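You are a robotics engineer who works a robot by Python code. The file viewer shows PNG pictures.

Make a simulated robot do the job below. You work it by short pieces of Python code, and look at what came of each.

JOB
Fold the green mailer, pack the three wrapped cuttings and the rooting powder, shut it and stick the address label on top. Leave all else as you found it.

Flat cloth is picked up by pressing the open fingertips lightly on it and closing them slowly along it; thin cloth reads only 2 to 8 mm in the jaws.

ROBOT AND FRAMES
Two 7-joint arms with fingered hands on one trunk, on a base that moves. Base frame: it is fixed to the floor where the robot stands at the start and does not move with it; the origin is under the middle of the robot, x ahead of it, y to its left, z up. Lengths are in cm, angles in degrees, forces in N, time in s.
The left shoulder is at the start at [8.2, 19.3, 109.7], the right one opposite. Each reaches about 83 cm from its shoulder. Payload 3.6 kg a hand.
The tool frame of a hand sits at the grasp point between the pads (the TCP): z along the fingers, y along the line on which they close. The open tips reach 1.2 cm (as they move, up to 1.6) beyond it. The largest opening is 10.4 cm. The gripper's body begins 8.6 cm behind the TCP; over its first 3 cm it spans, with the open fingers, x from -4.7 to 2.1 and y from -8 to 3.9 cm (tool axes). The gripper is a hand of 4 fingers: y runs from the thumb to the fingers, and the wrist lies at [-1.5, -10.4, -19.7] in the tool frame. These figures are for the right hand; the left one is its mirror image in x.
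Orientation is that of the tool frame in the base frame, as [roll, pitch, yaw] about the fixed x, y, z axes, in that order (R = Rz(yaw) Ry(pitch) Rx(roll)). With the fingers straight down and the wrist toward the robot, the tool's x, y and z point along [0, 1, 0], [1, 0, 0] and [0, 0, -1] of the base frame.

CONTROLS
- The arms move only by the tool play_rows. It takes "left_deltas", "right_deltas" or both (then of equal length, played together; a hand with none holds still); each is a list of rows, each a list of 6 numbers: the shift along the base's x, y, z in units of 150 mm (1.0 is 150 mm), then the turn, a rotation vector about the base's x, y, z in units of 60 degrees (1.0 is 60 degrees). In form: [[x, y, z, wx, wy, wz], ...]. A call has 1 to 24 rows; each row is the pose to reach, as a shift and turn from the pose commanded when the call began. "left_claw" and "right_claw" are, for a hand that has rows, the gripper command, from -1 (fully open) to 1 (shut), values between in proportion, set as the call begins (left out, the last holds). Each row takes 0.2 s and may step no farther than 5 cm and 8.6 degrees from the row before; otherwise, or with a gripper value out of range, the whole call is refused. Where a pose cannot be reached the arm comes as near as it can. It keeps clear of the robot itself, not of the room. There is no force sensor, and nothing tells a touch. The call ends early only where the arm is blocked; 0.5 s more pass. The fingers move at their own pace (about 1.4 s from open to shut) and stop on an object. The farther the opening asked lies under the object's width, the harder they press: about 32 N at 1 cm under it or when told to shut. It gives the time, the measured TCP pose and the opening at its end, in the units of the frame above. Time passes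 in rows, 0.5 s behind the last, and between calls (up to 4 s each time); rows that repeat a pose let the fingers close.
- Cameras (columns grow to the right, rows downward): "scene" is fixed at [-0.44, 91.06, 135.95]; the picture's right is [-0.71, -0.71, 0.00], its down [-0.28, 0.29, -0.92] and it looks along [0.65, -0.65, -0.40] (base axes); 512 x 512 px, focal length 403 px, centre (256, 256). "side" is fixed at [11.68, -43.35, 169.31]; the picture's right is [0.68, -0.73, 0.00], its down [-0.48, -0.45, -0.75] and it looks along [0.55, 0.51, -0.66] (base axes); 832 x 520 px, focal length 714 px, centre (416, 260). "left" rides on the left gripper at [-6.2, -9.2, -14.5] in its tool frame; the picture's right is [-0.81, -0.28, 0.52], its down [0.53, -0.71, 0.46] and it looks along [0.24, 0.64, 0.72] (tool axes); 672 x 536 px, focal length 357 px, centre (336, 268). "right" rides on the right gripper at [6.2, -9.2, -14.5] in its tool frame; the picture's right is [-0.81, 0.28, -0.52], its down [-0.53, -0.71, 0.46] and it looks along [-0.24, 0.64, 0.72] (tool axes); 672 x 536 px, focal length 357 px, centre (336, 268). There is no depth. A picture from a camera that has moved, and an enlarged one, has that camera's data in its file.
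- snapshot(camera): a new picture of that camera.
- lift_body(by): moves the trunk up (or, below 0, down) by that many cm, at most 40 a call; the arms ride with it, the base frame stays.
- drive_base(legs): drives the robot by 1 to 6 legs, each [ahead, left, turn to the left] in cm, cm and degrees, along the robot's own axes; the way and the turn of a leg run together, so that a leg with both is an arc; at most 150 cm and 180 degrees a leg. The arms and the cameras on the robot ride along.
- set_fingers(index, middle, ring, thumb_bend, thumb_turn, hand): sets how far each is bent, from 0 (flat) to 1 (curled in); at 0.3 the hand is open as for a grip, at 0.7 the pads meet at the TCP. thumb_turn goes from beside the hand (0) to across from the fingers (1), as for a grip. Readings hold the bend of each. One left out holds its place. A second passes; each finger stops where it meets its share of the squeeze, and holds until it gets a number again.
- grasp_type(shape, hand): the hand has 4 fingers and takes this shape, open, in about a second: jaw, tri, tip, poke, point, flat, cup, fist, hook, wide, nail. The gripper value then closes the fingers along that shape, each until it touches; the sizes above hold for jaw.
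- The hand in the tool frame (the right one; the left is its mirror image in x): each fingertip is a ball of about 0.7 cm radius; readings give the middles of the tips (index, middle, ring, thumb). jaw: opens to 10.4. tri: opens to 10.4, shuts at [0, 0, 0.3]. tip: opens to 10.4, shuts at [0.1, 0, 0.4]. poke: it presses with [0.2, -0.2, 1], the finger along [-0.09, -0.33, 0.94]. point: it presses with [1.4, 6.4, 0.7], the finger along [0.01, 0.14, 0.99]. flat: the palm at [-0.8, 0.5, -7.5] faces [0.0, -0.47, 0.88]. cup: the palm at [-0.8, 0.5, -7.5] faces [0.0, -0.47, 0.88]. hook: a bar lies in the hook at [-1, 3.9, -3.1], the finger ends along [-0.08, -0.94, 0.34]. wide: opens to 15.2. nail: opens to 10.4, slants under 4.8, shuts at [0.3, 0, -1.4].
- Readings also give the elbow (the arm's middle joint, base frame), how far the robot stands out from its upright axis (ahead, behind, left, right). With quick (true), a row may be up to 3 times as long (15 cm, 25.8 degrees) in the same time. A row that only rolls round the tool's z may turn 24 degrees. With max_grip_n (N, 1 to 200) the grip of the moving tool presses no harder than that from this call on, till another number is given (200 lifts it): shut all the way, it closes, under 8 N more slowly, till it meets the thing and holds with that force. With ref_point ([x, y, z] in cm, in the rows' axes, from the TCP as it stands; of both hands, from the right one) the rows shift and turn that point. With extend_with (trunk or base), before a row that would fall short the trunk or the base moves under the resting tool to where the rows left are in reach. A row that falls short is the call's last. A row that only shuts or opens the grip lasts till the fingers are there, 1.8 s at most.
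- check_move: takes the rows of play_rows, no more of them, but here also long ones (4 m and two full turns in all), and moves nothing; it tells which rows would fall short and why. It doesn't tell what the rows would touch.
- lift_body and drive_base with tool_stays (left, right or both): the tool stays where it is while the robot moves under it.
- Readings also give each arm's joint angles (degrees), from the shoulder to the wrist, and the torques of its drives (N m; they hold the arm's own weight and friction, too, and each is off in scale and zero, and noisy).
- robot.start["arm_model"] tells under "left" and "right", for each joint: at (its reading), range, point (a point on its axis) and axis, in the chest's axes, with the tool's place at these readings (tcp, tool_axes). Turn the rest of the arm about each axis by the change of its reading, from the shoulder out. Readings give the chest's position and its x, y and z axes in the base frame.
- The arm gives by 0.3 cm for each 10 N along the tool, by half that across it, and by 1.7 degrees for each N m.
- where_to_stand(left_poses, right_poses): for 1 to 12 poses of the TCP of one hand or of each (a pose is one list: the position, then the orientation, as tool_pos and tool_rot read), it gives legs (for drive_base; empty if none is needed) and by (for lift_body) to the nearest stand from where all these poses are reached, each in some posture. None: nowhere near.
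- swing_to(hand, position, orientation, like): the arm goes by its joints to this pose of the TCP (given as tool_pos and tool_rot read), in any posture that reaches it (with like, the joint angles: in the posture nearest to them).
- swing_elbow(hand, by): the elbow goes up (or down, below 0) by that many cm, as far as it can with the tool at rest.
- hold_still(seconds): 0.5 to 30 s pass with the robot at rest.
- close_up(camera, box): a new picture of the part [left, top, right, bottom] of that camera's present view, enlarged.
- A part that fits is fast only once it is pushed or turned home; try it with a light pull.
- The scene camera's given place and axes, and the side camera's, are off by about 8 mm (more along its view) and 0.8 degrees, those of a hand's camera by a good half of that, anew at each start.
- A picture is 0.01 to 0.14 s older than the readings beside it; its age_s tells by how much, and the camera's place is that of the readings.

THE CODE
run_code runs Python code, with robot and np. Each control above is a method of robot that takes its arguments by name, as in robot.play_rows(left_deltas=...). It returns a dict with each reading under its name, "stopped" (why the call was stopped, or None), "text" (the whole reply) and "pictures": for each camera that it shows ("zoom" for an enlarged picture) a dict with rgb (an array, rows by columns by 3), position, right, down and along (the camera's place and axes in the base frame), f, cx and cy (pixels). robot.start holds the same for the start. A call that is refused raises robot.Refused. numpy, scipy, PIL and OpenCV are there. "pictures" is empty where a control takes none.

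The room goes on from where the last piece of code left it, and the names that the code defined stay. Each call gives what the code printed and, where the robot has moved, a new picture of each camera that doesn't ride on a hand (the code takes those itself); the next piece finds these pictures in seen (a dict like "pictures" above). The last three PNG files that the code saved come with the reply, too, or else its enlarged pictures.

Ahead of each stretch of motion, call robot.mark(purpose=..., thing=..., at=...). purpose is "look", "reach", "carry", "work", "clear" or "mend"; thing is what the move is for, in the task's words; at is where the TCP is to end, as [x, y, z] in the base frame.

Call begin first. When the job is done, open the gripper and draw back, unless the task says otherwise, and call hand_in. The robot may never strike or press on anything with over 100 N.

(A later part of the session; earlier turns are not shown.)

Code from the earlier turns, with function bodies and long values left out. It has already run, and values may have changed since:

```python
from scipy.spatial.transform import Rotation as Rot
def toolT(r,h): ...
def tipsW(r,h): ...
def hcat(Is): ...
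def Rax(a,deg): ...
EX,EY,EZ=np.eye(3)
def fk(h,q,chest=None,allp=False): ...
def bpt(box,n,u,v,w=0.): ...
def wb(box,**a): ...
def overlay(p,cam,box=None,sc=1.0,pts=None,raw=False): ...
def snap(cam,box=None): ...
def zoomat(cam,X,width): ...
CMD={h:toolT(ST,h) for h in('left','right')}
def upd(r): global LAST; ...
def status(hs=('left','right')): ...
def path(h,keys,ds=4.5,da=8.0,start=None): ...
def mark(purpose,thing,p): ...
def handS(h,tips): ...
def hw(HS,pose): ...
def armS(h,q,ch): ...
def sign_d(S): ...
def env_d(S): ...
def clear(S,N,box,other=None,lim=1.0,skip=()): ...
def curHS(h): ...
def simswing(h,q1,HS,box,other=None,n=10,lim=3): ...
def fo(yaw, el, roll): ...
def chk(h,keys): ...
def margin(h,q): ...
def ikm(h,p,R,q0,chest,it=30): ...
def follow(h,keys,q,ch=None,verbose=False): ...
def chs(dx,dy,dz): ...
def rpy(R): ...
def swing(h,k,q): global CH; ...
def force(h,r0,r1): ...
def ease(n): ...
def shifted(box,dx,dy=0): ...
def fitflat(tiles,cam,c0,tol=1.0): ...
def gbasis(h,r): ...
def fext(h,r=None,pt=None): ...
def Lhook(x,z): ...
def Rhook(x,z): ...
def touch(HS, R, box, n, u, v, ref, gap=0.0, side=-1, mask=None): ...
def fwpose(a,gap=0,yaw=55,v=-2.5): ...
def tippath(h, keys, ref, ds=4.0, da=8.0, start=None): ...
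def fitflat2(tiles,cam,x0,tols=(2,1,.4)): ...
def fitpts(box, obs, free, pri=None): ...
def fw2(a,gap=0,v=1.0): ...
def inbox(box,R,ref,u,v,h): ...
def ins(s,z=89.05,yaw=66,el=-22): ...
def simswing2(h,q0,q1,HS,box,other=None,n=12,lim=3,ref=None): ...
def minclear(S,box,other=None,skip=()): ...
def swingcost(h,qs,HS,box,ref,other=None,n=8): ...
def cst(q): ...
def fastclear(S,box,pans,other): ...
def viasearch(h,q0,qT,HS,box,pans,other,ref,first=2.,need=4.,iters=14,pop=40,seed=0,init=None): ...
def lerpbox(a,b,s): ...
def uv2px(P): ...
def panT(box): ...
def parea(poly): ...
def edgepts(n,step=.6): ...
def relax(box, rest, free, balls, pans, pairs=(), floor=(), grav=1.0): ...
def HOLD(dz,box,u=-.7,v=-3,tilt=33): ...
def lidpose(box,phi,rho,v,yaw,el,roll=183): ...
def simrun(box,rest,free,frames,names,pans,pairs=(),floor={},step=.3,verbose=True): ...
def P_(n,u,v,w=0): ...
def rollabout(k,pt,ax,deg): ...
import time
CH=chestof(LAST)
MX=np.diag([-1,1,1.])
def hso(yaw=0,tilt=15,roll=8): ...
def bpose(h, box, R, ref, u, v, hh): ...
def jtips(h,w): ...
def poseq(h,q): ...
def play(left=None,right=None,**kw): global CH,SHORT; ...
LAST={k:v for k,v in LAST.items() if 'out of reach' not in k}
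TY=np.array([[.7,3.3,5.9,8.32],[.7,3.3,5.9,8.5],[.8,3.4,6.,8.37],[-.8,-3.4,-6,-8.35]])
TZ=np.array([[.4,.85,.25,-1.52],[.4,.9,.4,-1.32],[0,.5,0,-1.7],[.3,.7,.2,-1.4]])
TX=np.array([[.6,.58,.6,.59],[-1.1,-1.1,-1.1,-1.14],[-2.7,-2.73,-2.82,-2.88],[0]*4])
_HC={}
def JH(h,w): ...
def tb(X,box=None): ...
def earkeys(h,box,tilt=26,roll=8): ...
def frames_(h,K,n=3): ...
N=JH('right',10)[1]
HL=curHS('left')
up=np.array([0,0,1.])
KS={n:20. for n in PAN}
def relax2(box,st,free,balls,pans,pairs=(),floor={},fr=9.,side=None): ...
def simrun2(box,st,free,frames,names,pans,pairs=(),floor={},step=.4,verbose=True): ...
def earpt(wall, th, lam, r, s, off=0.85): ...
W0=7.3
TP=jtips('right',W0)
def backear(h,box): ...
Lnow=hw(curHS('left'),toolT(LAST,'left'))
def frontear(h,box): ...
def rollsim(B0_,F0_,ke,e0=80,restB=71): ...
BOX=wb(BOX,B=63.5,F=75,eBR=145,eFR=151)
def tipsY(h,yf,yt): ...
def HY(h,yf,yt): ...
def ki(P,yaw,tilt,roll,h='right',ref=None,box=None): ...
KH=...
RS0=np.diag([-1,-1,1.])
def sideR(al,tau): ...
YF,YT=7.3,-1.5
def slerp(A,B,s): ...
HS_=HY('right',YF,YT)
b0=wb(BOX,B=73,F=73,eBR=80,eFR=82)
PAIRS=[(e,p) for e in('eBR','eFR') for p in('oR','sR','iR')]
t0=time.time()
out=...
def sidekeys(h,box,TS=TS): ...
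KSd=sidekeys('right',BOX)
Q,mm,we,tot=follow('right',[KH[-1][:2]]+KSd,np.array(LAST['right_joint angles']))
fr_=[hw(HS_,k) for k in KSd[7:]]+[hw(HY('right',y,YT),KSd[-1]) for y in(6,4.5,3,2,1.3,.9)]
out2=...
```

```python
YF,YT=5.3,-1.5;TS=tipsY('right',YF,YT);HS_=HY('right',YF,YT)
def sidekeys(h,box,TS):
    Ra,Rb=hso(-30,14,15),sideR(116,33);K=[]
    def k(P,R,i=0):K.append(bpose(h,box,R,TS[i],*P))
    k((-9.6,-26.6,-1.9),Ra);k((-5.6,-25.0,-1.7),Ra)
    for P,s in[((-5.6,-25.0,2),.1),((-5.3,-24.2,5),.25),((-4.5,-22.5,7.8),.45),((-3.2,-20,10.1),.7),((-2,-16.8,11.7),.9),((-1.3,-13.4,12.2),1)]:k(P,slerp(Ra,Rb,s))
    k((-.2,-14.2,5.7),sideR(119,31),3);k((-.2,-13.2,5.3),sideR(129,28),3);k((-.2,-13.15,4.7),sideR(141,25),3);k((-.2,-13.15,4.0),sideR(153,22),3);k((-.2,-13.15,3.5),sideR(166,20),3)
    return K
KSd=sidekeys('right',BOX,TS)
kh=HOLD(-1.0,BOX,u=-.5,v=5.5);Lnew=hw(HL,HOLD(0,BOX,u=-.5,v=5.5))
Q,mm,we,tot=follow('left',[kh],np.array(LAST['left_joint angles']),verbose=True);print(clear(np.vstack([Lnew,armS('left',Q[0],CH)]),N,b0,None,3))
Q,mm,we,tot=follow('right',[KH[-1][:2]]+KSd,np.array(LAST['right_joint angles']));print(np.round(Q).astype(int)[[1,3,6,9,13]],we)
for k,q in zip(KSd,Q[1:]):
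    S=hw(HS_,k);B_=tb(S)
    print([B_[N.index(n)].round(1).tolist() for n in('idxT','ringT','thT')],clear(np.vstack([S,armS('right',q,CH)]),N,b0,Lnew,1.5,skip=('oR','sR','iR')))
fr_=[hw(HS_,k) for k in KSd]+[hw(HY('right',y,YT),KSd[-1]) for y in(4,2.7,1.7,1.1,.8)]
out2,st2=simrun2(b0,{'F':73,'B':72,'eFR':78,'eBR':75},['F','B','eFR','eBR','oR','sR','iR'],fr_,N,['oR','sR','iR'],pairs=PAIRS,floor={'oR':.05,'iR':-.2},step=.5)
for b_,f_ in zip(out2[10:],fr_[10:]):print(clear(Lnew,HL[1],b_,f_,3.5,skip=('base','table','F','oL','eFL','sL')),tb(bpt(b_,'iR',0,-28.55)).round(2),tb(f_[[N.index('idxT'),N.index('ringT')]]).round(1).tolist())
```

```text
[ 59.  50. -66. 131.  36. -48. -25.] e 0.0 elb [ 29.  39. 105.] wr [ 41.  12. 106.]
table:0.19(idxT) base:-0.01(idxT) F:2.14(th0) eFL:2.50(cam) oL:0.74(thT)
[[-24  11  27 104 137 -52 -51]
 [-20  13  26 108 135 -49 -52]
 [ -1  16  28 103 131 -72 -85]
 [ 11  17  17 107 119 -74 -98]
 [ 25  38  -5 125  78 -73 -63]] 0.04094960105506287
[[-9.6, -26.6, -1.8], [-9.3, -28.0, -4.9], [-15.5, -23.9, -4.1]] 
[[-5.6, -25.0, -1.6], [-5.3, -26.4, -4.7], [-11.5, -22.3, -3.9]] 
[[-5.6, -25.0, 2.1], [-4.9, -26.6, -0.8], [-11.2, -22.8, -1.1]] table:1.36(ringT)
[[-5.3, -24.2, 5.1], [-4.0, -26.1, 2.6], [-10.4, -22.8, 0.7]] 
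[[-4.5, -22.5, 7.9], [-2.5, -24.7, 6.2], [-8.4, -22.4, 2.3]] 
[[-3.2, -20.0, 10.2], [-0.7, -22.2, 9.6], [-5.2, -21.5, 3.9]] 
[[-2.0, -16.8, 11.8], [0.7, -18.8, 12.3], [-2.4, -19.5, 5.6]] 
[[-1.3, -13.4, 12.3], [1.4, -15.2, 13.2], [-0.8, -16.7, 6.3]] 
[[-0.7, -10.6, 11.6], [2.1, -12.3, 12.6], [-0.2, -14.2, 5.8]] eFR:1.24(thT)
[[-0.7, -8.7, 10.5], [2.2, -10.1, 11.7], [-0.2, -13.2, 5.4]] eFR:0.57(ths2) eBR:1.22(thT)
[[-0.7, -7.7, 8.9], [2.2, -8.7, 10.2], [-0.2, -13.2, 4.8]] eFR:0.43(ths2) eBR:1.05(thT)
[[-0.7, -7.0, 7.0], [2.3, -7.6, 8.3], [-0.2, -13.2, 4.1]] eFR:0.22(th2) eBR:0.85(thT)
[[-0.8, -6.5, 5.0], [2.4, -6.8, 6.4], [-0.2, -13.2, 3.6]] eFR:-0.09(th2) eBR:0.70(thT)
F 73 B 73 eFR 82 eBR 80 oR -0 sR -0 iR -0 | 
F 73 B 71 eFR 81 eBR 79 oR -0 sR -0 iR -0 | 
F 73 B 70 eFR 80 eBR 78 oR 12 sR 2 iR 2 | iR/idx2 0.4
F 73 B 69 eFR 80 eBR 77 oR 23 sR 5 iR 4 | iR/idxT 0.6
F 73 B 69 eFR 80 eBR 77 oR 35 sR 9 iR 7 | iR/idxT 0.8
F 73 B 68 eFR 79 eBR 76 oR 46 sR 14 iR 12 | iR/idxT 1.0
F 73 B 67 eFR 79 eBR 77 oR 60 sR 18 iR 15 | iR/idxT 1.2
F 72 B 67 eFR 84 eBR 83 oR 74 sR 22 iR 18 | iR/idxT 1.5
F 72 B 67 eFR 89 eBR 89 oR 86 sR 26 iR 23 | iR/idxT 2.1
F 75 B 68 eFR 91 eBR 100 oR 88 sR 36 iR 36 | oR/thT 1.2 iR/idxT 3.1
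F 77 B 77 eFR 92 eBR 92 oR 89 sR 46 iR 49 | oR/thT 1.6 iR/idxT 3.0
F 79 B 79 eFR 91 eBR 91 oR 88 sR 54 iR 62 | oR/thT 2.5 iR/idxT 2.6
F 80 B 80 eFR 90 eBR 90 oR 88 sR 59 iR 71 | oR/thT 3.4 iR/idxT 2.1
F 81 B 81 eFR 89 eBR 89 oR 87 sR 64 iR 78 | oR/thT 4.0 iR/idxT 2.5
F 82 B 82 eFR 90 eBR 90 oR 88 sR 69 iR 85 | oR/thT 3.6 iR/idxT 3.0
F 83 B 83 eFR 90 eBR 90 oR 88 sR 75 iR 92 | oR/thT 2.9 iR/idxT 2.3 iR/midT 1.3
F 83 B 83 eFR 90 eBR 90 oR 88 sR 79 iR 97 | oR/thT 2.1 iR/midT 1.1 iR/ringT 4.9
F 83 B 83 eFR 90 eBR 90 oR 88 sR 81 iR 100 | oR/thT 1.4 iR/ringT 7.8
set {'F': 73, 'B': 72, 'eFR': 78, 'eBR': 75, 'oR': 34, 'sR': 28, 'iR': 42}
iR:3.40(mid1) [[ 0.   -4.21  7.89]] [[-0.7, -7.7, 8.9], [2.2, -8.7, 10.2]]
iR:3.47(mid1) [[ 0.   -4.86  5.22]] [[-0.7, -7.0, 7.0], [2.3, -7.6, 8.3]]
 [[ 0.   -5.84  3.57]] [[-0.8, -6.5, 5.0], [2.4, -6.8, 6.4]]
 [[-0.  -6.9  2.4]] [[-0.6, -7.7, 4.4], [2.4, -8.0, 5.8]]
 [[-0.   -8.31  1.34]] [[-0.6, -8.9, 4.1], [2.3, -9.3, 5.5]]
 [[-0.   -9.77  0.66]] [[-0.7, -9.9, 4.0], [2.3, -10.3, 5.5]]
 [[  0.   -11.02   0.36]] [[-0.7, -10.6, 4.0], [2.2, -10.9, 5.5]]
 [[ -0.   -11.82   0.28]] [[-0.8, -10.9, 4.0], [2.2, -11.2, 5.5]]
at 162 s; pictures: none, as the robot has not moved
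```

```python
KH=[ki((3.8,-10.5,4.8),6,22,5),ki((4.4,-14.4,4.9),8,20,4),ki((8,-14.9,4.9),14,18,3),ki((11.9,-13.9,4.8),18,17,3),ki((11.9,-10.1,4.8),18,17,3),ki((8.9,-10.1,4.8),18,17,3),ki((10.7,-10.5,4.8),18,17,3),ki((10.4,-15.5,5.2),14,18,3)]
rowsA=tippath('right',[(*k[:2],n) for k,n in zip(KH,(2,2,1,1,2,3,3,2))],TP[0])
kv1=bpose('right',BOX,hso(-8,17,9),TS[0],1.5,-22,5.2);kv2=bpose('right',BOX,hso(-26,15,14),TS[0],-9.3,-26.3,4.2)
rowsB=tippath('right',[kv1,kv2,(*KSd[0],2)],TS[0],ds=3.5,start=rowsA[-1])
for k in rowsA[5:]:print(clear(hw(JH('right',W0),k),N,BOX,Lnow,.9,skip=('eBR','eFR','B')),end='|')
print()
for k in rowsB:print(clear(hw(JH('right',W0),k),N,b0,Lnow,1.5),end='|')
print(len(rowsA),len(rowsB),chk('right',rowsA),chk('right',[KH[-1],kv1,kv2]+KSd))
mark('work','back wall of the green mailer',KH[5][0])
r=play(right=rowsA)
c0=CMD['left']
Lr=path('left',[(c0[0]+up*1.2,c0[1],1),(c0[0]+up*2.0+(kh[0]-c0[0])*.2,c0[1],1),(kh[0]+up*2.0-(kh[0]-c0[0])*.1,kh[1],2),(kh[0]+up*1.2,kh[1],1),(kh[0]+up*.5,kh[1],1),(kh[0],kh[1],1)])
mark('reach','right side wall of the green mailer',KSd[0][0])
r=play(left=Lr,right=rowsB);status();print(fext('left')[0])
r=upd(robot.set_fingers(index=.35,middle=.35,ring=.35,thumb_bend=.645,hand='right'));print(LAST['right_fingertips'],LAST['right_bend'])
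pr=snap('right');pz=zoomat('side',[52,-12,92],40);pl=snap('left')
b=wb(BOX,B=72,F=74,eBR=81,eFR=84)
hcat([overlay(pr,'right',b,1.3,pts=tipsW(LAST,'right')),overlay(pl,'left',b,1.3)]).save('a.png');overlay(pz,'side',b,1.6).save('b.png')
```

```text
|||lid:0.76(idx2) fR:0.85(idxs1)||||||||
table:1.46(ringT) oR:1.32(ringT)|table:1.41(ringT) oR:1.21(ringT) sR:1.23(ringT) iR:1.41(ringT)|table:1.36(ringT) sR:1.28(ringT) iR:1.16(ringT)|table:1.31(ringT) iR:1.11(ringT)|table:1.05(ringT) iR:0.85(ringT)|table:1.43(ringT) iR:0.58(ringT)|iR:0.32(ringT)||||16 10 every row is in reach every row is in reach
left pos [50.12  1.01 89.27] dev [ 0.02 -0.13  0.86] rot dev [-0.62 -0.65  0.19] w 9.77 
   q [ 58.   50.2 -64.6 131.7  35.9 -49.  -25. ] tau [ 4.76  3.8   0.06  1.12  1.05 -0.76  0.05] elb [29.58, 38.51, 104.76] 
   tips [[49.75, -4.79, 88.83], [51.22, -4.85, 89.72], [52.42, -4.91, 90.98], [50.22, 7.15, 89.06]]
right pos [ 35.76 -29.13  84.48] dev [-0.02 -0.03  0.03] rot dev [-0.13  0.1  -0.  ] w 7.49 
   q [-23.3   8.7  28.9 103.7 134.  -54.1 -48.1] tau [-4.03  3.59  4.21  4.25  0.73 -0.29 -0.15] elb [-4.48, -28.45, 99.49] 
   tips [[39.6, -30.46, 86.06], [39.95, -31.15, 84.44], [39.85, -31.93, 83.11], [31.99, -26.98, 83.24]]
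t 171.2 chest [13.85, -2.78, 122.94]
[-0.1   4.03 18.25]
[[0.62, 5.29, 0.42], [-1.12, 5.31, 0.43], [-2.66, 5.3, -0.02], [0.35, -1.62, 0.27]] [0.35, 0.35, 0.35, 0.46, 0.99]
at 172 s; pictures: scene, side, a.png, b.png
```

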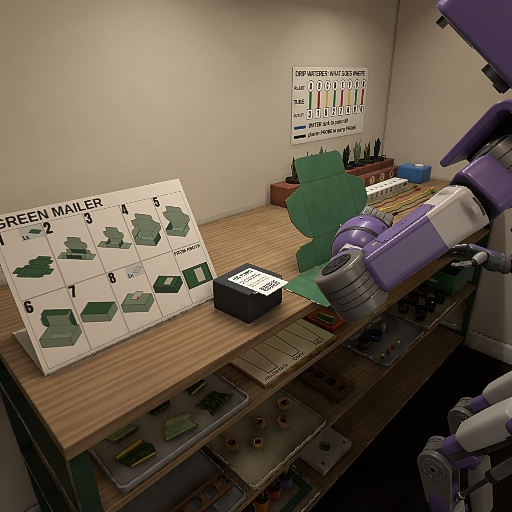

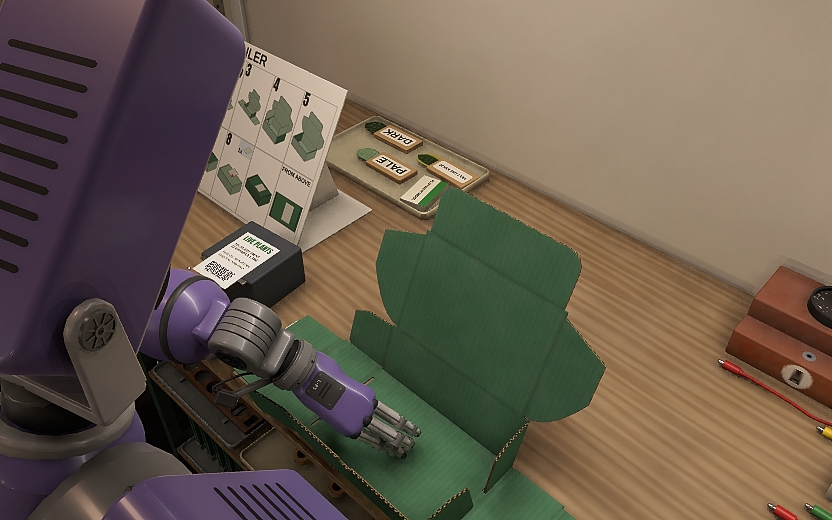

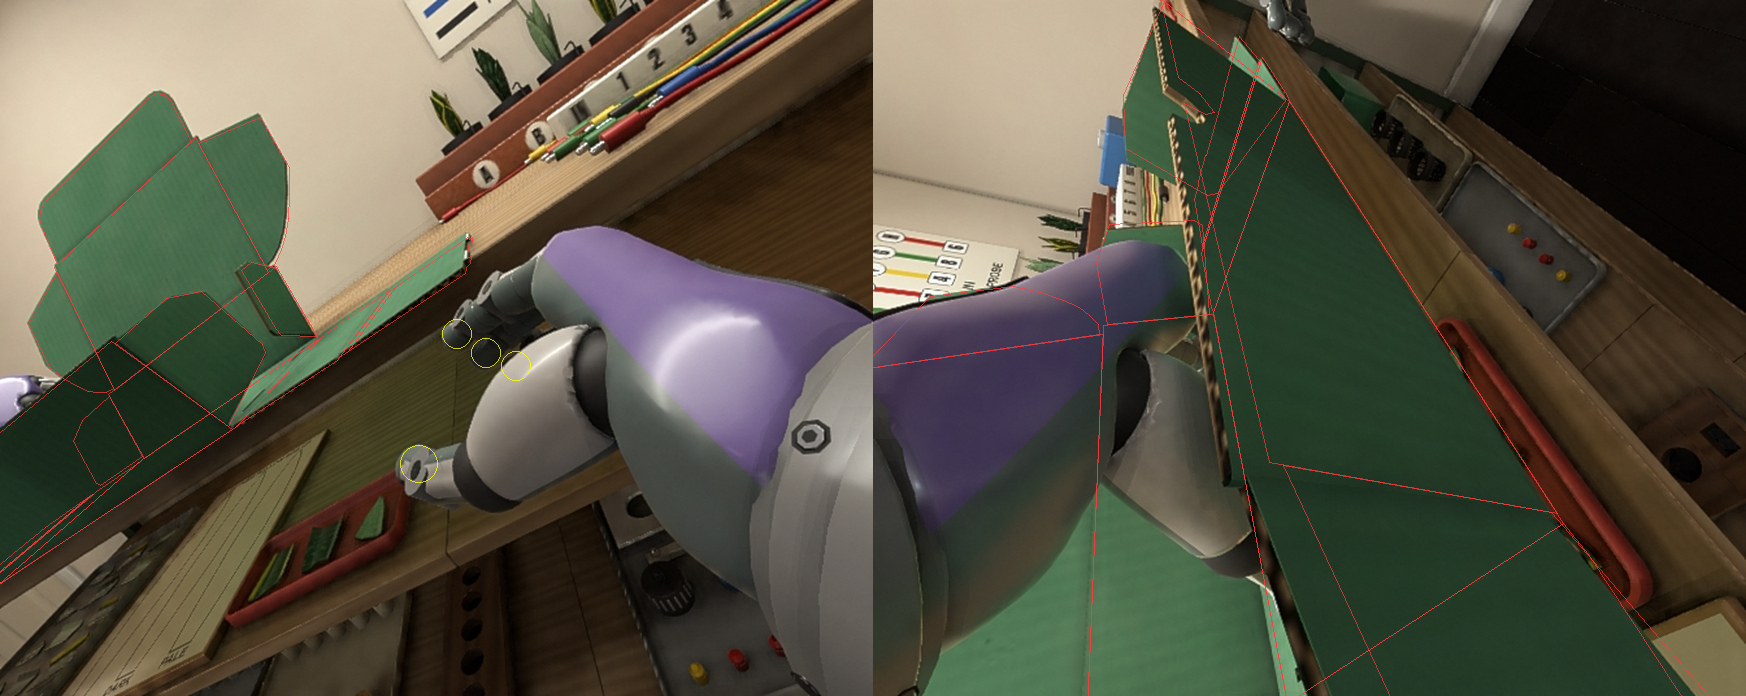

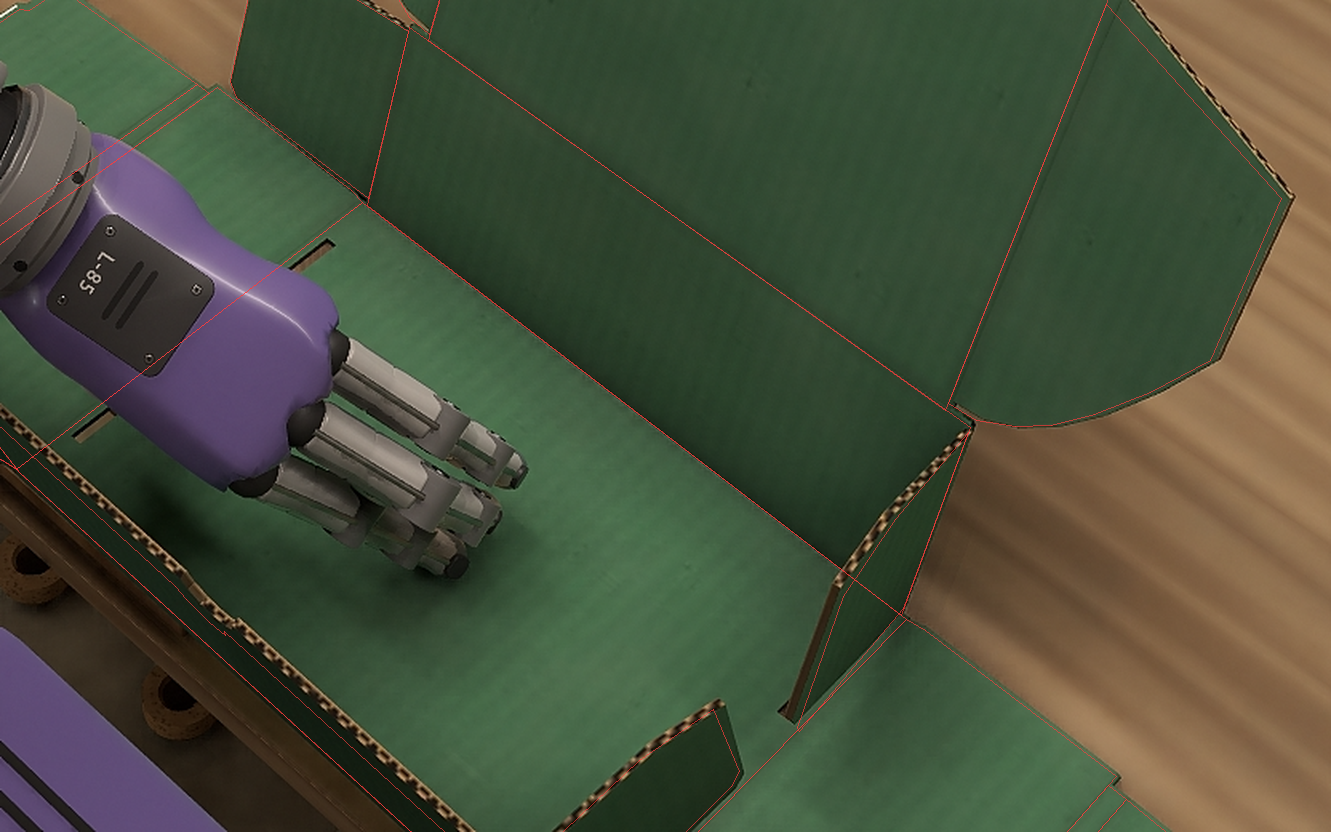

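```python
BOX=wb(BOX,B=71.5,F=75,eBR=82,eFR=85,lid=-4)
TSr=np.array(LAST['right_fingertips']);HSr=curHS('right')
KSd=sidekeys('right',BOX,TSr)
rows=tippath('right',[(*k[:2],n) for k,n in zip(KSd[1:10],(2,2,2,2,3,2,2,2,2))],TSr[0])
print(len(rows),max(np.degrees(np.linalg.norm(Rot.from_matrix(a[1]@b_[1].T).as_rotvec())) for a,b_ in zip(rows[1:],rows[:-1])))
rows=tippath('right',KSd[1:10],TSr[0],ds=2.2,da=7);print(len(rows),chk('right',rows[:24]))
Lnow=hw(curHS('left'),toolT(LAST,'left'))
for k in rows:print(clear(hw(HSr,k),N,BOX,Lnow,1.0,skip=('oR','sR','iR')),end='|')
mark('work','right side wall of the green mailer',KSd[9][0])
r=play(right=rows);status();print(fext('right')[0],fext('left')[0],LAST['right_fingertips'])
pr=snap('right');pz=zoomat('side',[52,-12,94],40);pl=snap('left')
b=wb(BOX,B=72,F=76,eBR=98,eFR=91,oR=88,sR=36,iR=36)
hcat([overlay(pr,'right',b,1.3,pts=tipsW(LAST,'right')),overlay(pl,'left',b,1.3)]).save('a.png');overlay(pz,'side',b,1.6).save('b.png')
```

```text
19 8.848172665212381
22 every row is in reach
||||||||||||||||||||eFR:0.99(thT)|eFR:0.74(thT)|left pos [50.1   1.04 89.26] dev [-0.   -0.1   0.85] rot dev [-0.2  -0.65  0.26] w 9.5 
   q [ 58.1  50.  -64.7 131.8  35.7 -49.6 -24.9] tau [ 5.01  3.12  0.51  1.21  1.12 -0.39  0.1 ] elb [29.45, 38.22, 104.89] 
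   tips [[49.66, -4.99, 88.8], [51.2, -4.82, 89.67], [52.41, -4.89, 90.93], [50.33, 6.98, 89.04]]
right pos [ 50.17 -17.01  94.99] dev [-0.13 -0.16  0.06] rot dev [ 0.14 -0.08 -0.13] w 5.78 
   q [ 13.7  19.3  15.2 111.5 108.7 -73.6 -90.9] tau [ 3.27  5.43  1.7   4.27  0.68 -0.16 -0.13] elb [13.78, -33.3, 92.52] 
   tips [[49.64, -13.05, 99.02], [51.41, -13.81, 99.22], [52.54, -14.71, 99.91], [49.98, -17.71, 93.48]]
t 177.0 chest [13.85, -2.79, 122.97]
[ 1.76 -0.16  5.21] [-0.9   5.75 18.33] [[0.78, 5.62, 0.21], [-1.12, 5.31, 0.43], [-2.66, 5.3, -0.02], [0.35, -1.62, 0.27]]
at 177 s; pictures: scene, side, a.png, b.png
```

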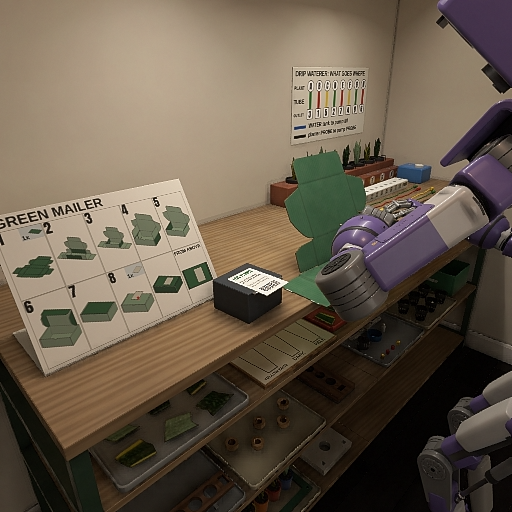

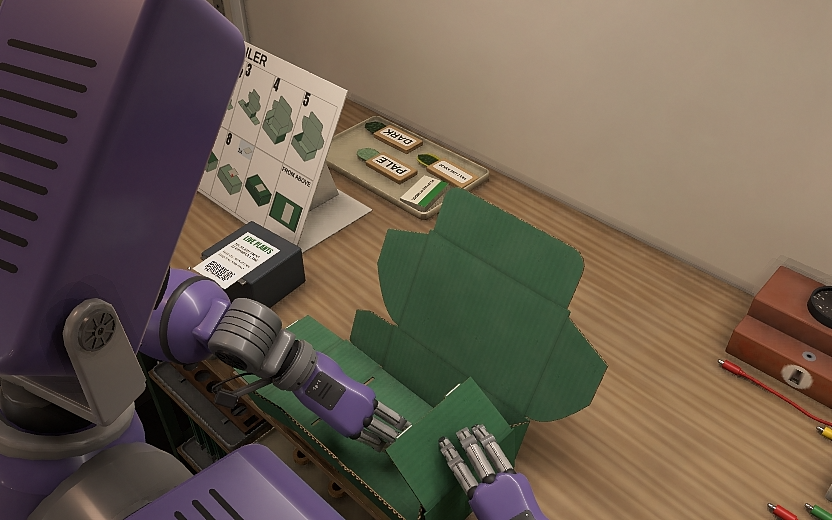

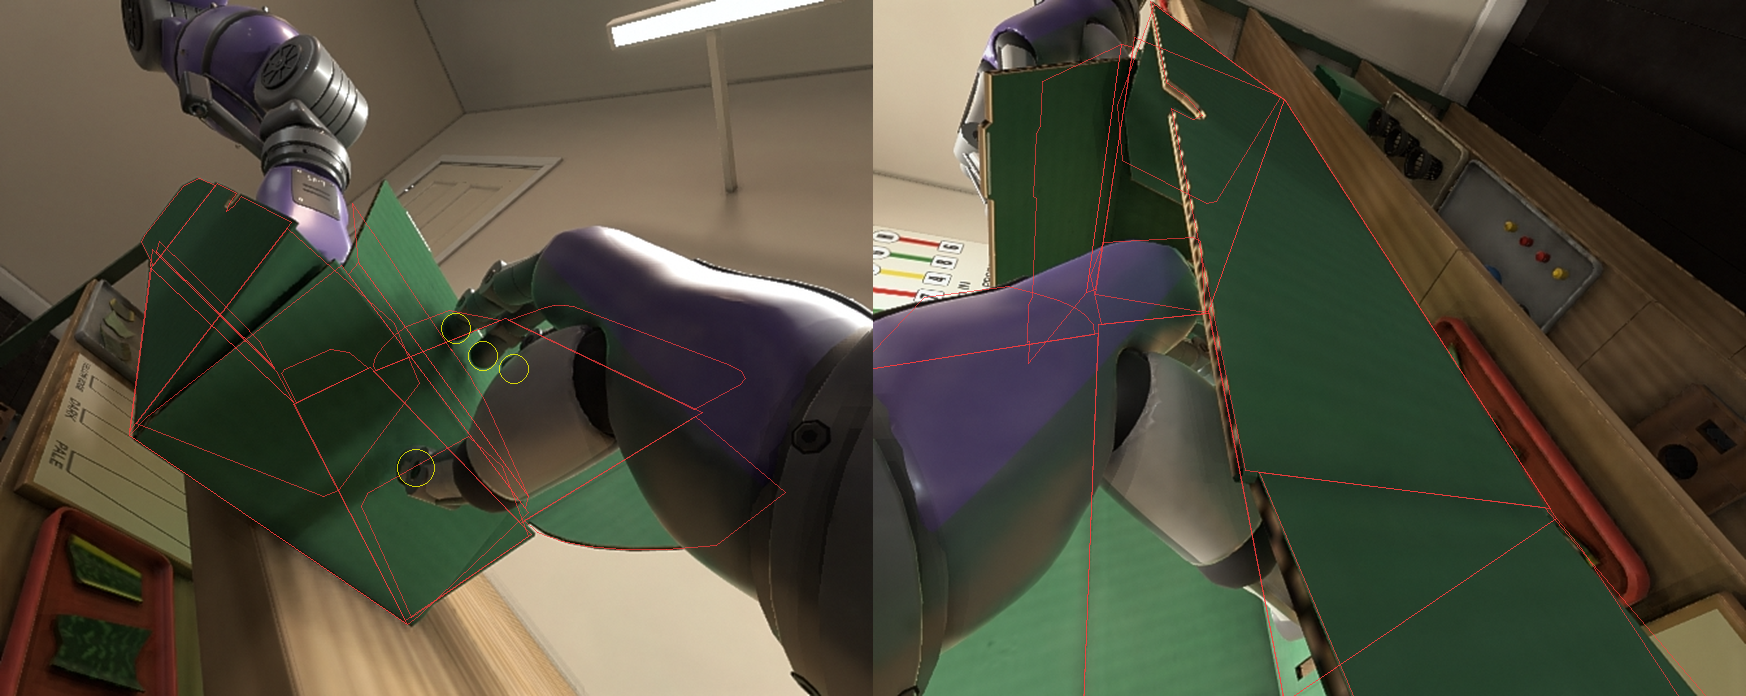

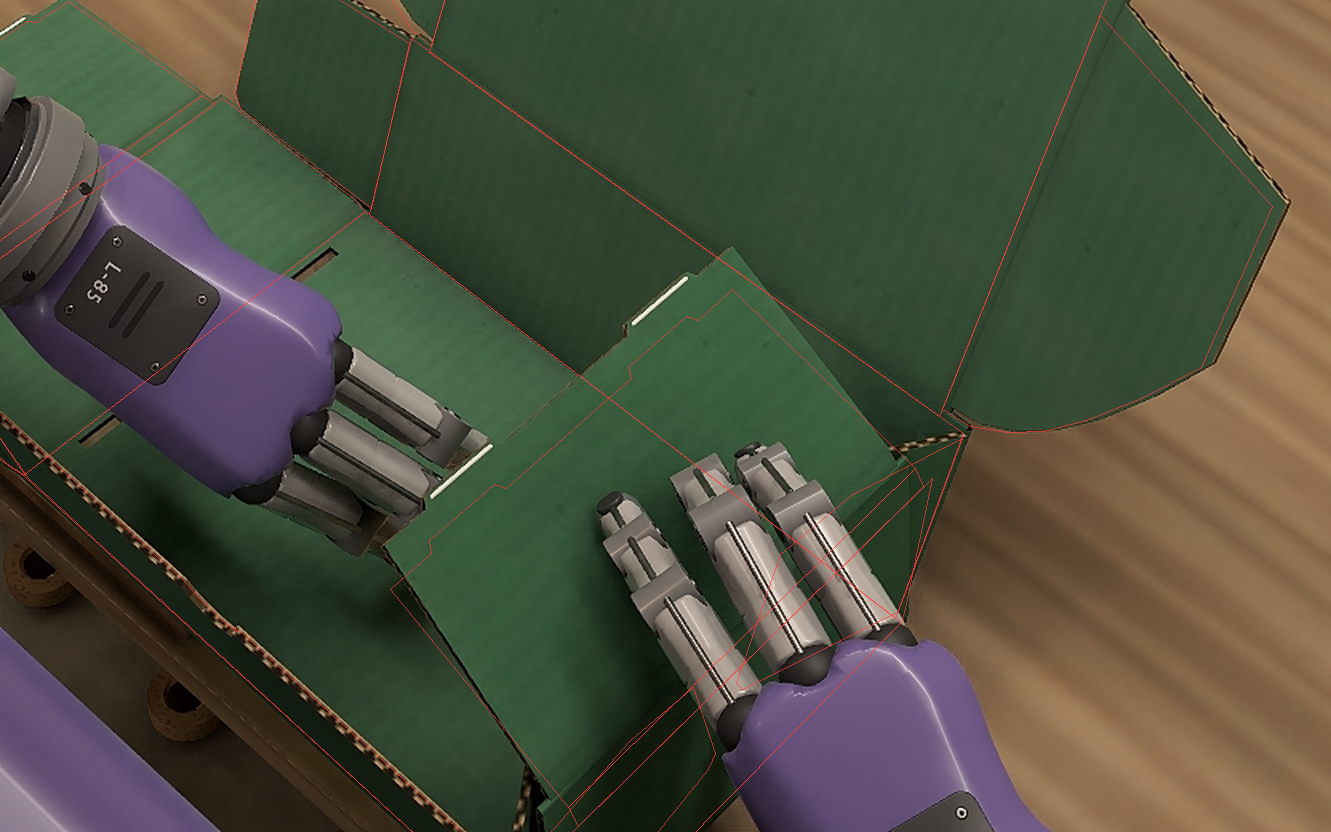

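```python
z1=zoomat('side',bpt(BOX,'base',7,-11,7),14);z2=zoomat('side',bpt(BOX,'base',-7,-11,7),14);z3=zoomat('right',bpt(BOX,'base',-7,-11,6),14)
o=[(pz,'side',*P_('iR',7.25,-28.2,0),np.array([733,247])/1.6),(pz,'side',*P_('iR',-7.25,-28.2,0),np.array([386,555])/1.6),(pz,'side',*P_('iR',7.55,-20.7,0),np.array([899,457])/1.6),(pz,'side',*P_('oR',-7.95,-20.05,0),np.array([536,813])/1.6),
(pr,'right',*P_('iR',-7.25,-28.2,0),np.array([386,181])/1.3),(pr,'right',*P_('oR',-7.95,-20.05,0),np.array([337,262])/1.3),(pl,'left',*P_('iR',-7.25,-28.2,0),np.array([985-873,72])/1.3),(pz,'side',*P_('fR',27.8,-17.8,0),np.array([1288,202])/1.6),(pz,'side',*P_('eBR',15.35,-12,0),np.array([964,434])/1.6)]
b2=fitpts(wb(b,eBR=118,eFR=105),o,['oR','sR','iR','B','lid'])
overlay(z1,'side',b2,1.3).save('a.png');overlay(z2,'side',b2,1.3).save('b.png');overlay(z3,'right',b2,1.4).save('c.png')
```

```text
{'oR': np.float64(95.59), 'sR': np.float64(8.28), 'iR': np.float64(42.03), 'B': np.float64(70.65), 'lid': np.float64(-5.88)} res [ 0.08  0.21  0.09 -0.04 -0.15 -0.17  0.12 -0.01 -0.22  0.05 -0.21 -0.08 -0.03 -0.33 -0.05 -0.1   0.04  0.07]
at 180 s; pictures: a.png, b.png, c.png
```

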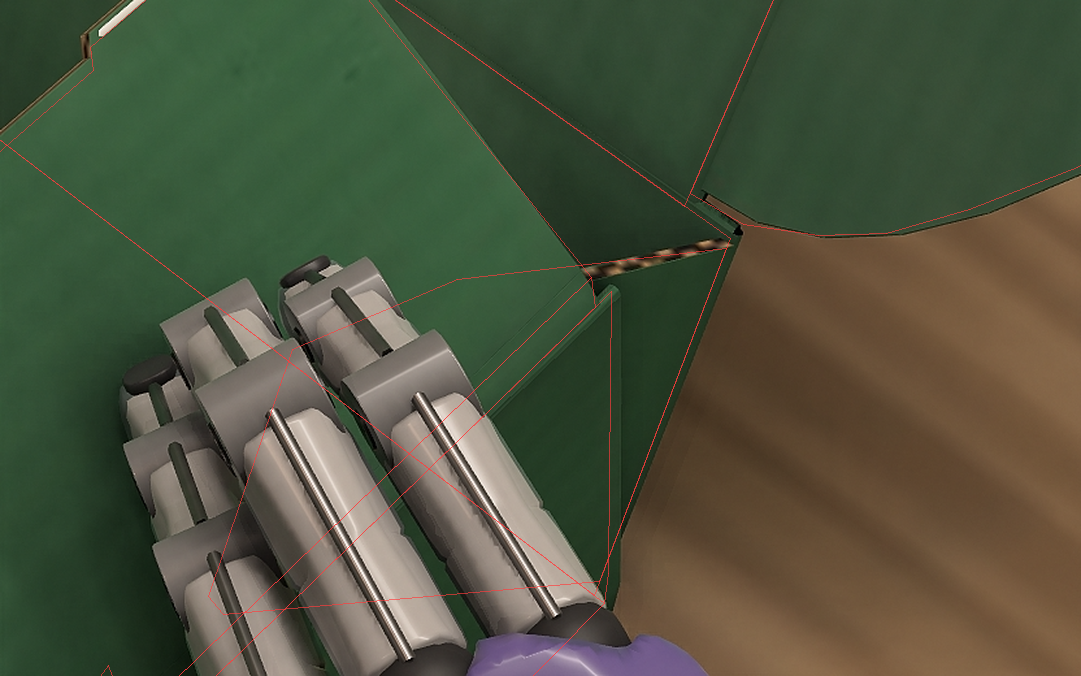

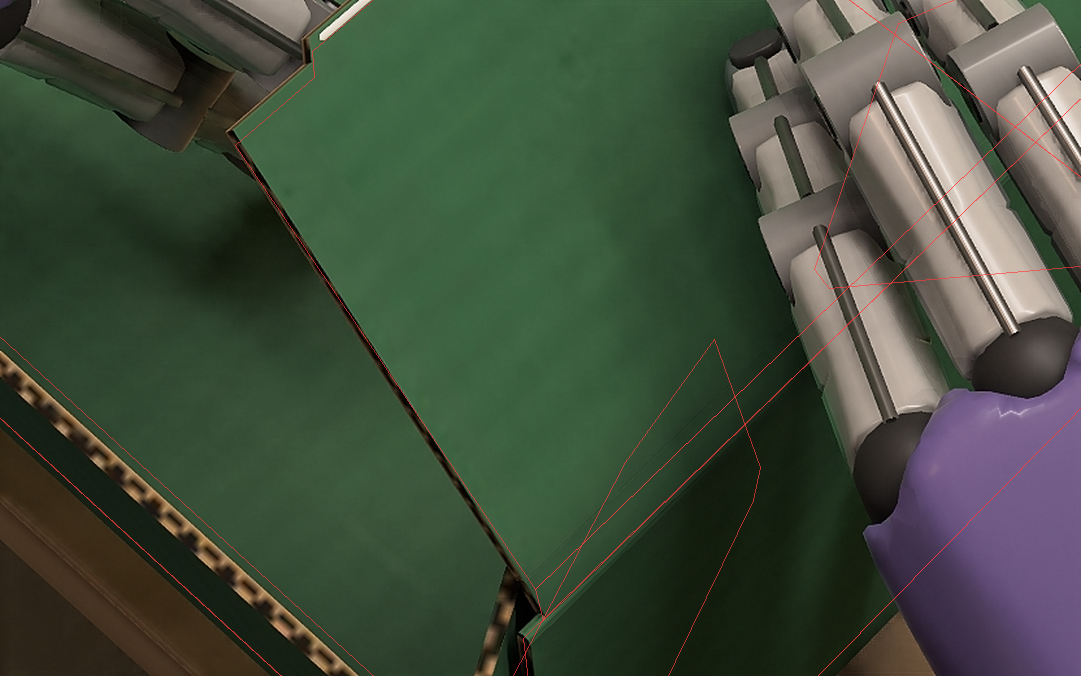

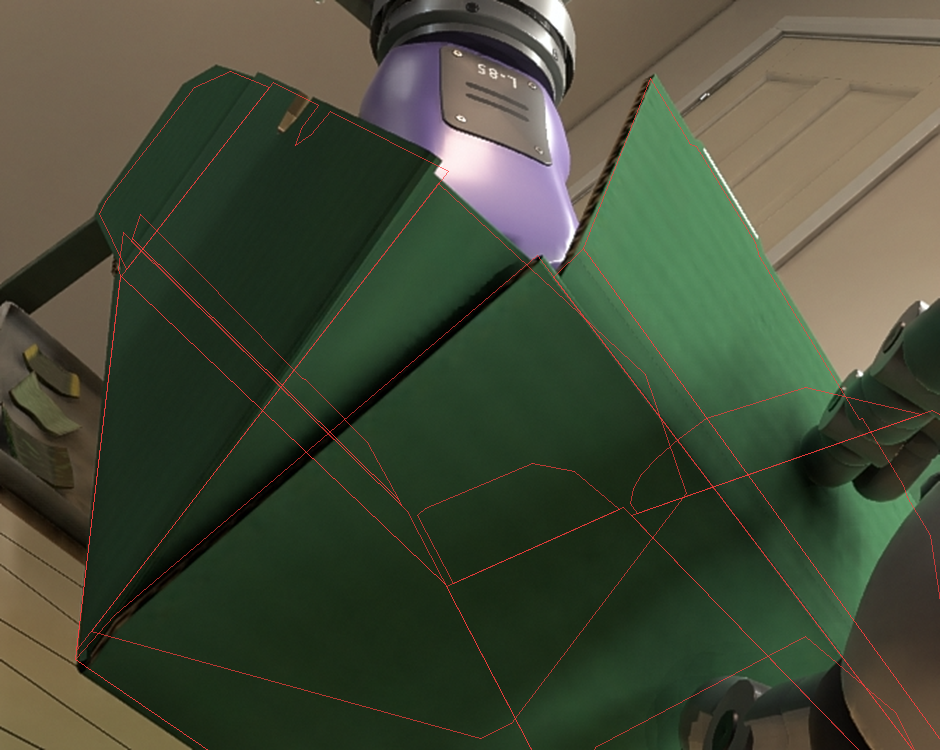

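```python
def kth(v,hh,al,tau,h='right',TS_=None,u=-.2): return bpose(h,BOX,sideR(al,tau),(TSr if TS_ is None else TS_)[3],u,v,hh)
kA=kth(-13.25,3.7,134,24);kB=kth(-13.15,3.8,150,21);kC=kth(-13.1,3.6,165,19)
for k in(kA,kB,kC):print(tb(hw(HSr,k)[[N.index('idxT'),N.index('ringT'),N.index('thT')]]).round(1).tolist(),clear(hw(HSr,k),N,BOX,Lnow,1.5,skip=('oR','sR','iR','eFR','eBR')))
mark('work','right inner wall of the green mailer',kC[0])
r=play(right=tippath('right',[(*kA,4)],TSr[3]));status(('right',));print(fext('right')[0],fext('left')[0],LAST['right_fingertips'])
pr=snap('right');pz=zoomat('side',[52,-12,94],40);pl=snap('left')
b=wb(BOX,B=76,F=77,eBR=95,eFR=95,oR=90,sR=45,iR=45,lid=-5)
hcat([overlay(pr,'right',b,1.3,pts=tipsW(LAST,'right')),overlay(pl,'left',b,1.3)]).save('a.png');overlay(pz,'side',b,1.6).save('b.png')
```

```text
[[-0.4, -8.3, 8.6], [2.4, -9.5, 9.8], [-0.2, -13.3, 3.8]] 
[[-0.4, -7.0, 7.1], [2.5, -7.8, 8.5], [-0.2, -13.2, 3.9]] 
[[-0.4, -6.4, 5.3], [2.6, -6.7, 6.7], [-0.2, -13.1, 3.7]] 
right pos [ 50.18 -16.87  93.64] dev [-0.15 -0.11  0.38] rot dev [ 0.96 -0.21  0.22] w 5.71 
   q [ 15.9  22.3  12.5 109.7 106.5 -75.5 -89.1] tau [ 1.71  6.61  1.59  2.16 -1.21 -0.2  -0.17] elb [15.06, -34.61, 93.42] 
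   tips [[50.38, -12.88, 97.52], [51.53, -13.34, 97.64], [52.61, -14.08, 98.27], [49.97, -17.69, 92.19]]
t 181.2 chest [13.76, -2.94, 122.97]
[-0.45  0.14 13.21] [-0.18  4.4  17.1 ] [[-0.05, 5.56, 0.32], [-1.27, 5.34, 0.41], [-2.66, 5.3, -0.02], [0.35, -1.62, 0.27]]
at 182 s; pictures: scene, side, a.png, b.png
```

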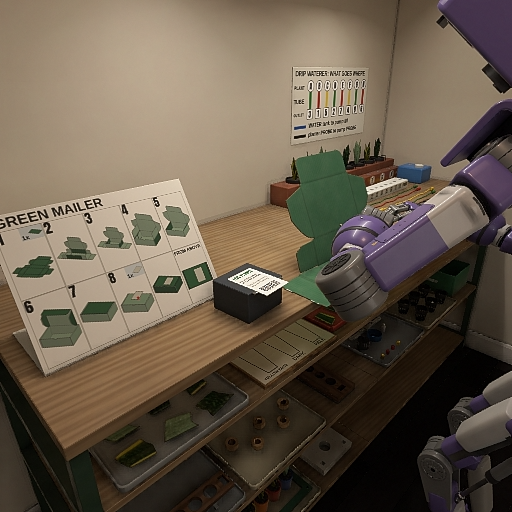

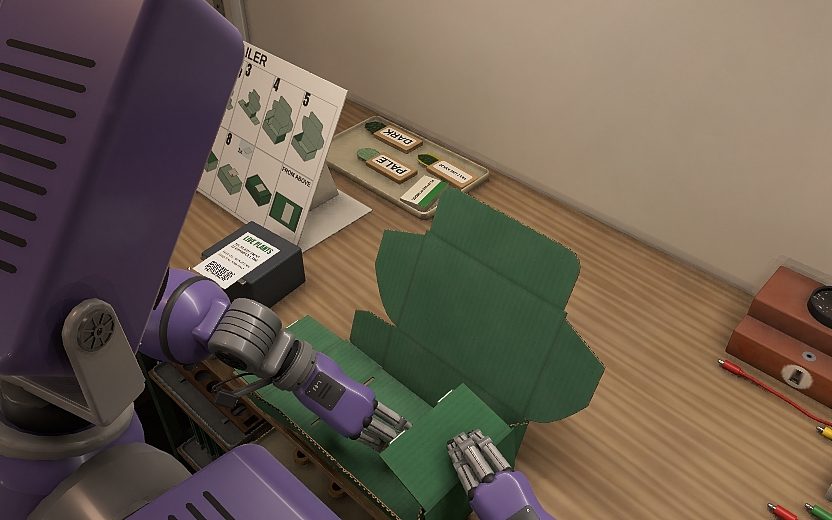

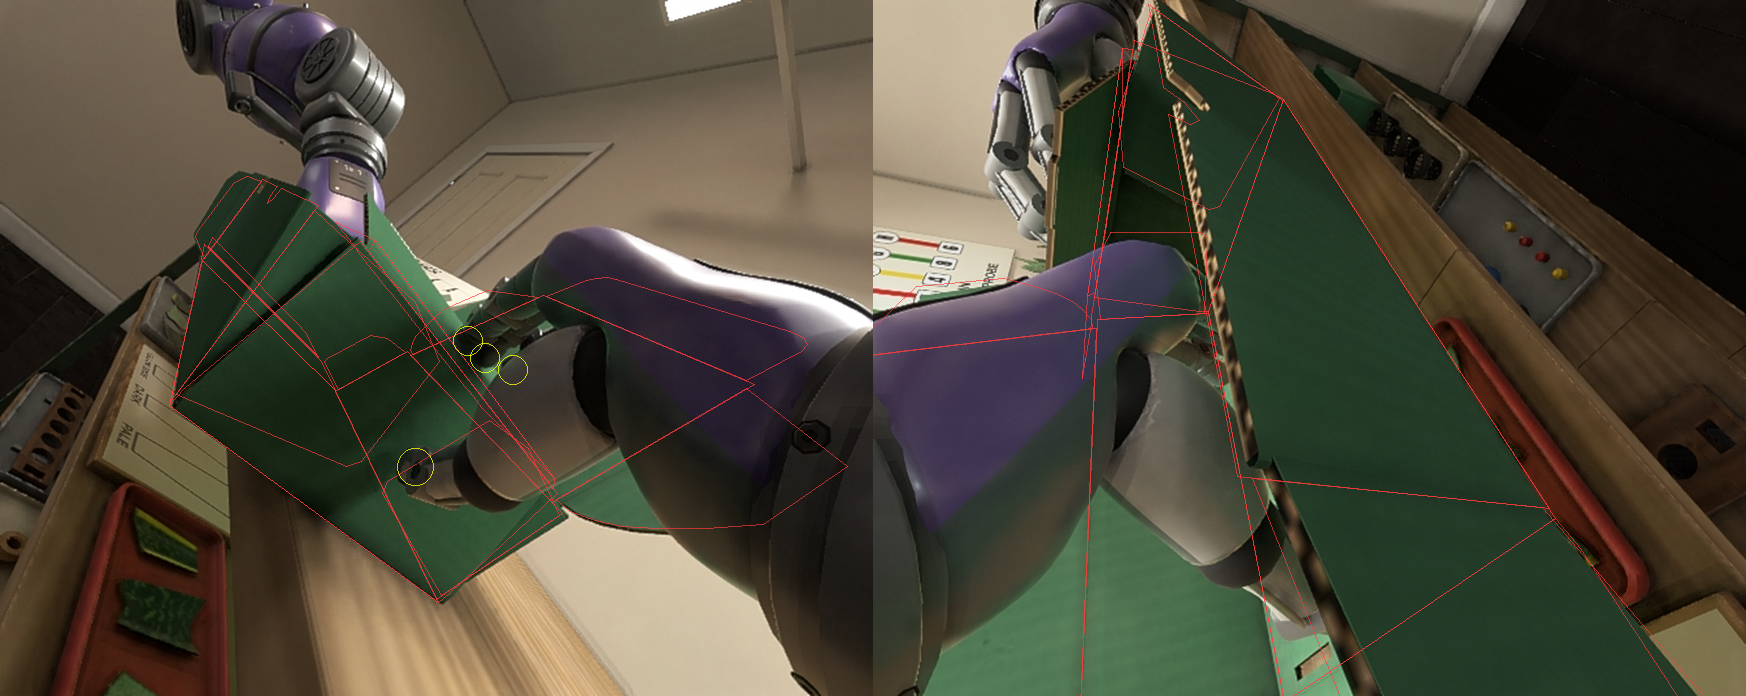

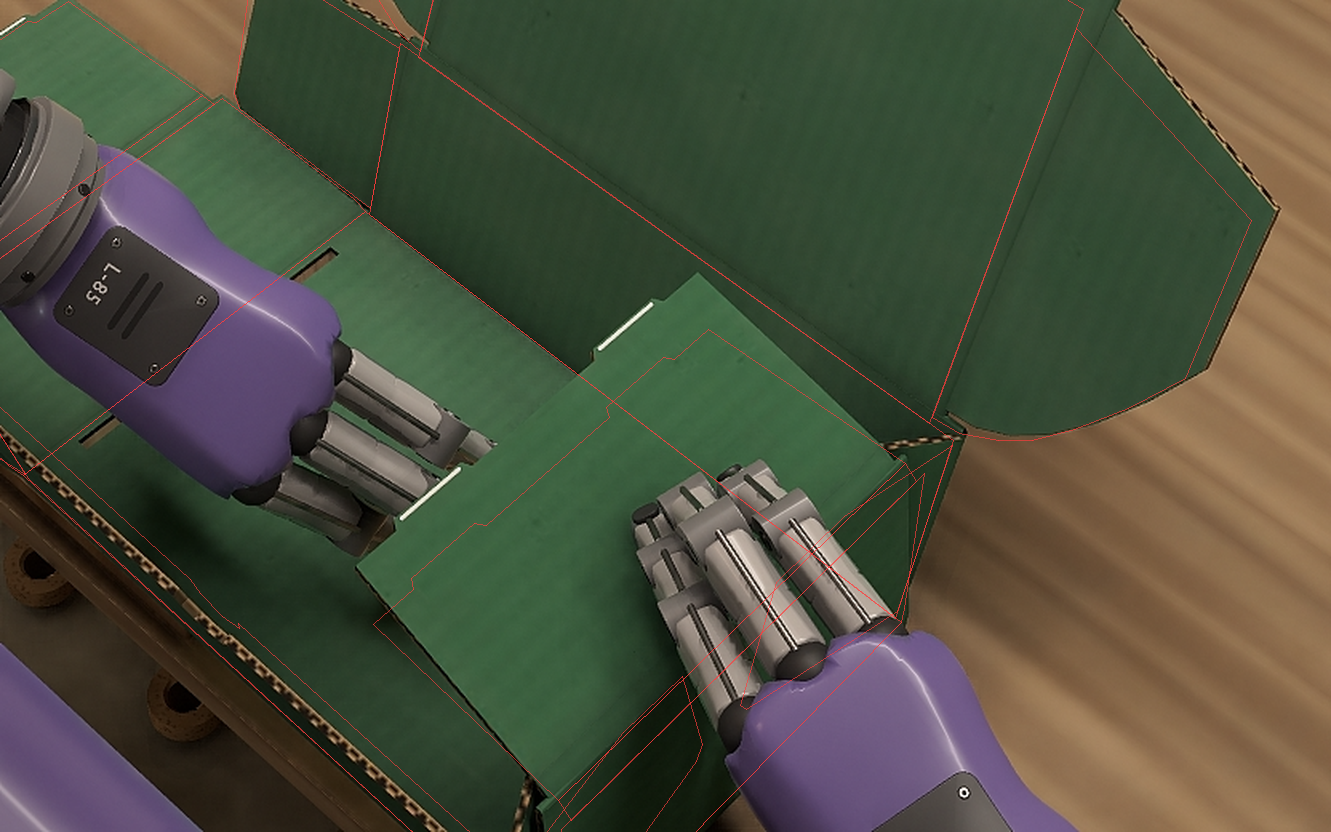

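```python
z1=zoomat('side',bpt(BOX,'base',7,-11,7),12);z2=zoomat('left',bpt(BOX,'base',-3,-10,8),12);z3=zoomat('right',bpt(BOX,'base',-7.5,-10.5,8),8)
o=[(pz,'side',*P_('iR',7.25,-28.2,-.1),np.array([697,273])/1.6),(pz,'side',*P_('iR',-7.25,-28.2,-.1),np.array([357,566])/1.6),(pz,'side',*P_('iR',7.55,-20.7,-.1),np.array([895,456])/1.6),(pz,'side',*P_('oR',-7.95,-20.05,0),np.array([536,811])/1.6),
(pr,'right',*P_('iR',-7.25,-28.2,0),np.array([366,195])/1.3),(pr,'right',*P_('oR',-7.95,-20.05,0),np.array([352,238])/1.3),(pl,'left',*P_('iR',-7.25,-28.2,0),np.array([1059-873,110])/1.3),(pz,'side',*P_('fR',27.8,-17.8,0),np.array([1279,208])/1.6),(pz,'side',*P_('eBR',15.35,-12,0),np.array([960,437])/1.6),
(pl,'left',*P_('F',-15.55,1.05,0),np.array([1179-873,104])/1.3)]
b2=fitpts(wb(b,eBR=117,eFR=117),o,['oR','sR','iR','B','lid','F'])
overlay(z1,'side',b2,1.3).save('a.png');overlay(z2,'left',b2,1.6).save('b.png');overlay(z3,'right',b2,1.4).save('c.png')
```

```text
{'oR': np.float64(96.35), 'sR': np.float64(30.47), 'iR': np.float64(37.55), 'B': np.float64(72.39), 'lid': np.float64(-5.99), 'F': np.float64(74.27)} res [ 0.08  0.13  0.05  0.15 -0.28 -0.3   0.05 -0.02 -0.04  0.01  0.05  0.03 -0.02 -0.28 -0.06 -0.11  0.03  0.07 -0.1  -0.06]
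at 184 s; pictures: a.png, b.png, c.png
```

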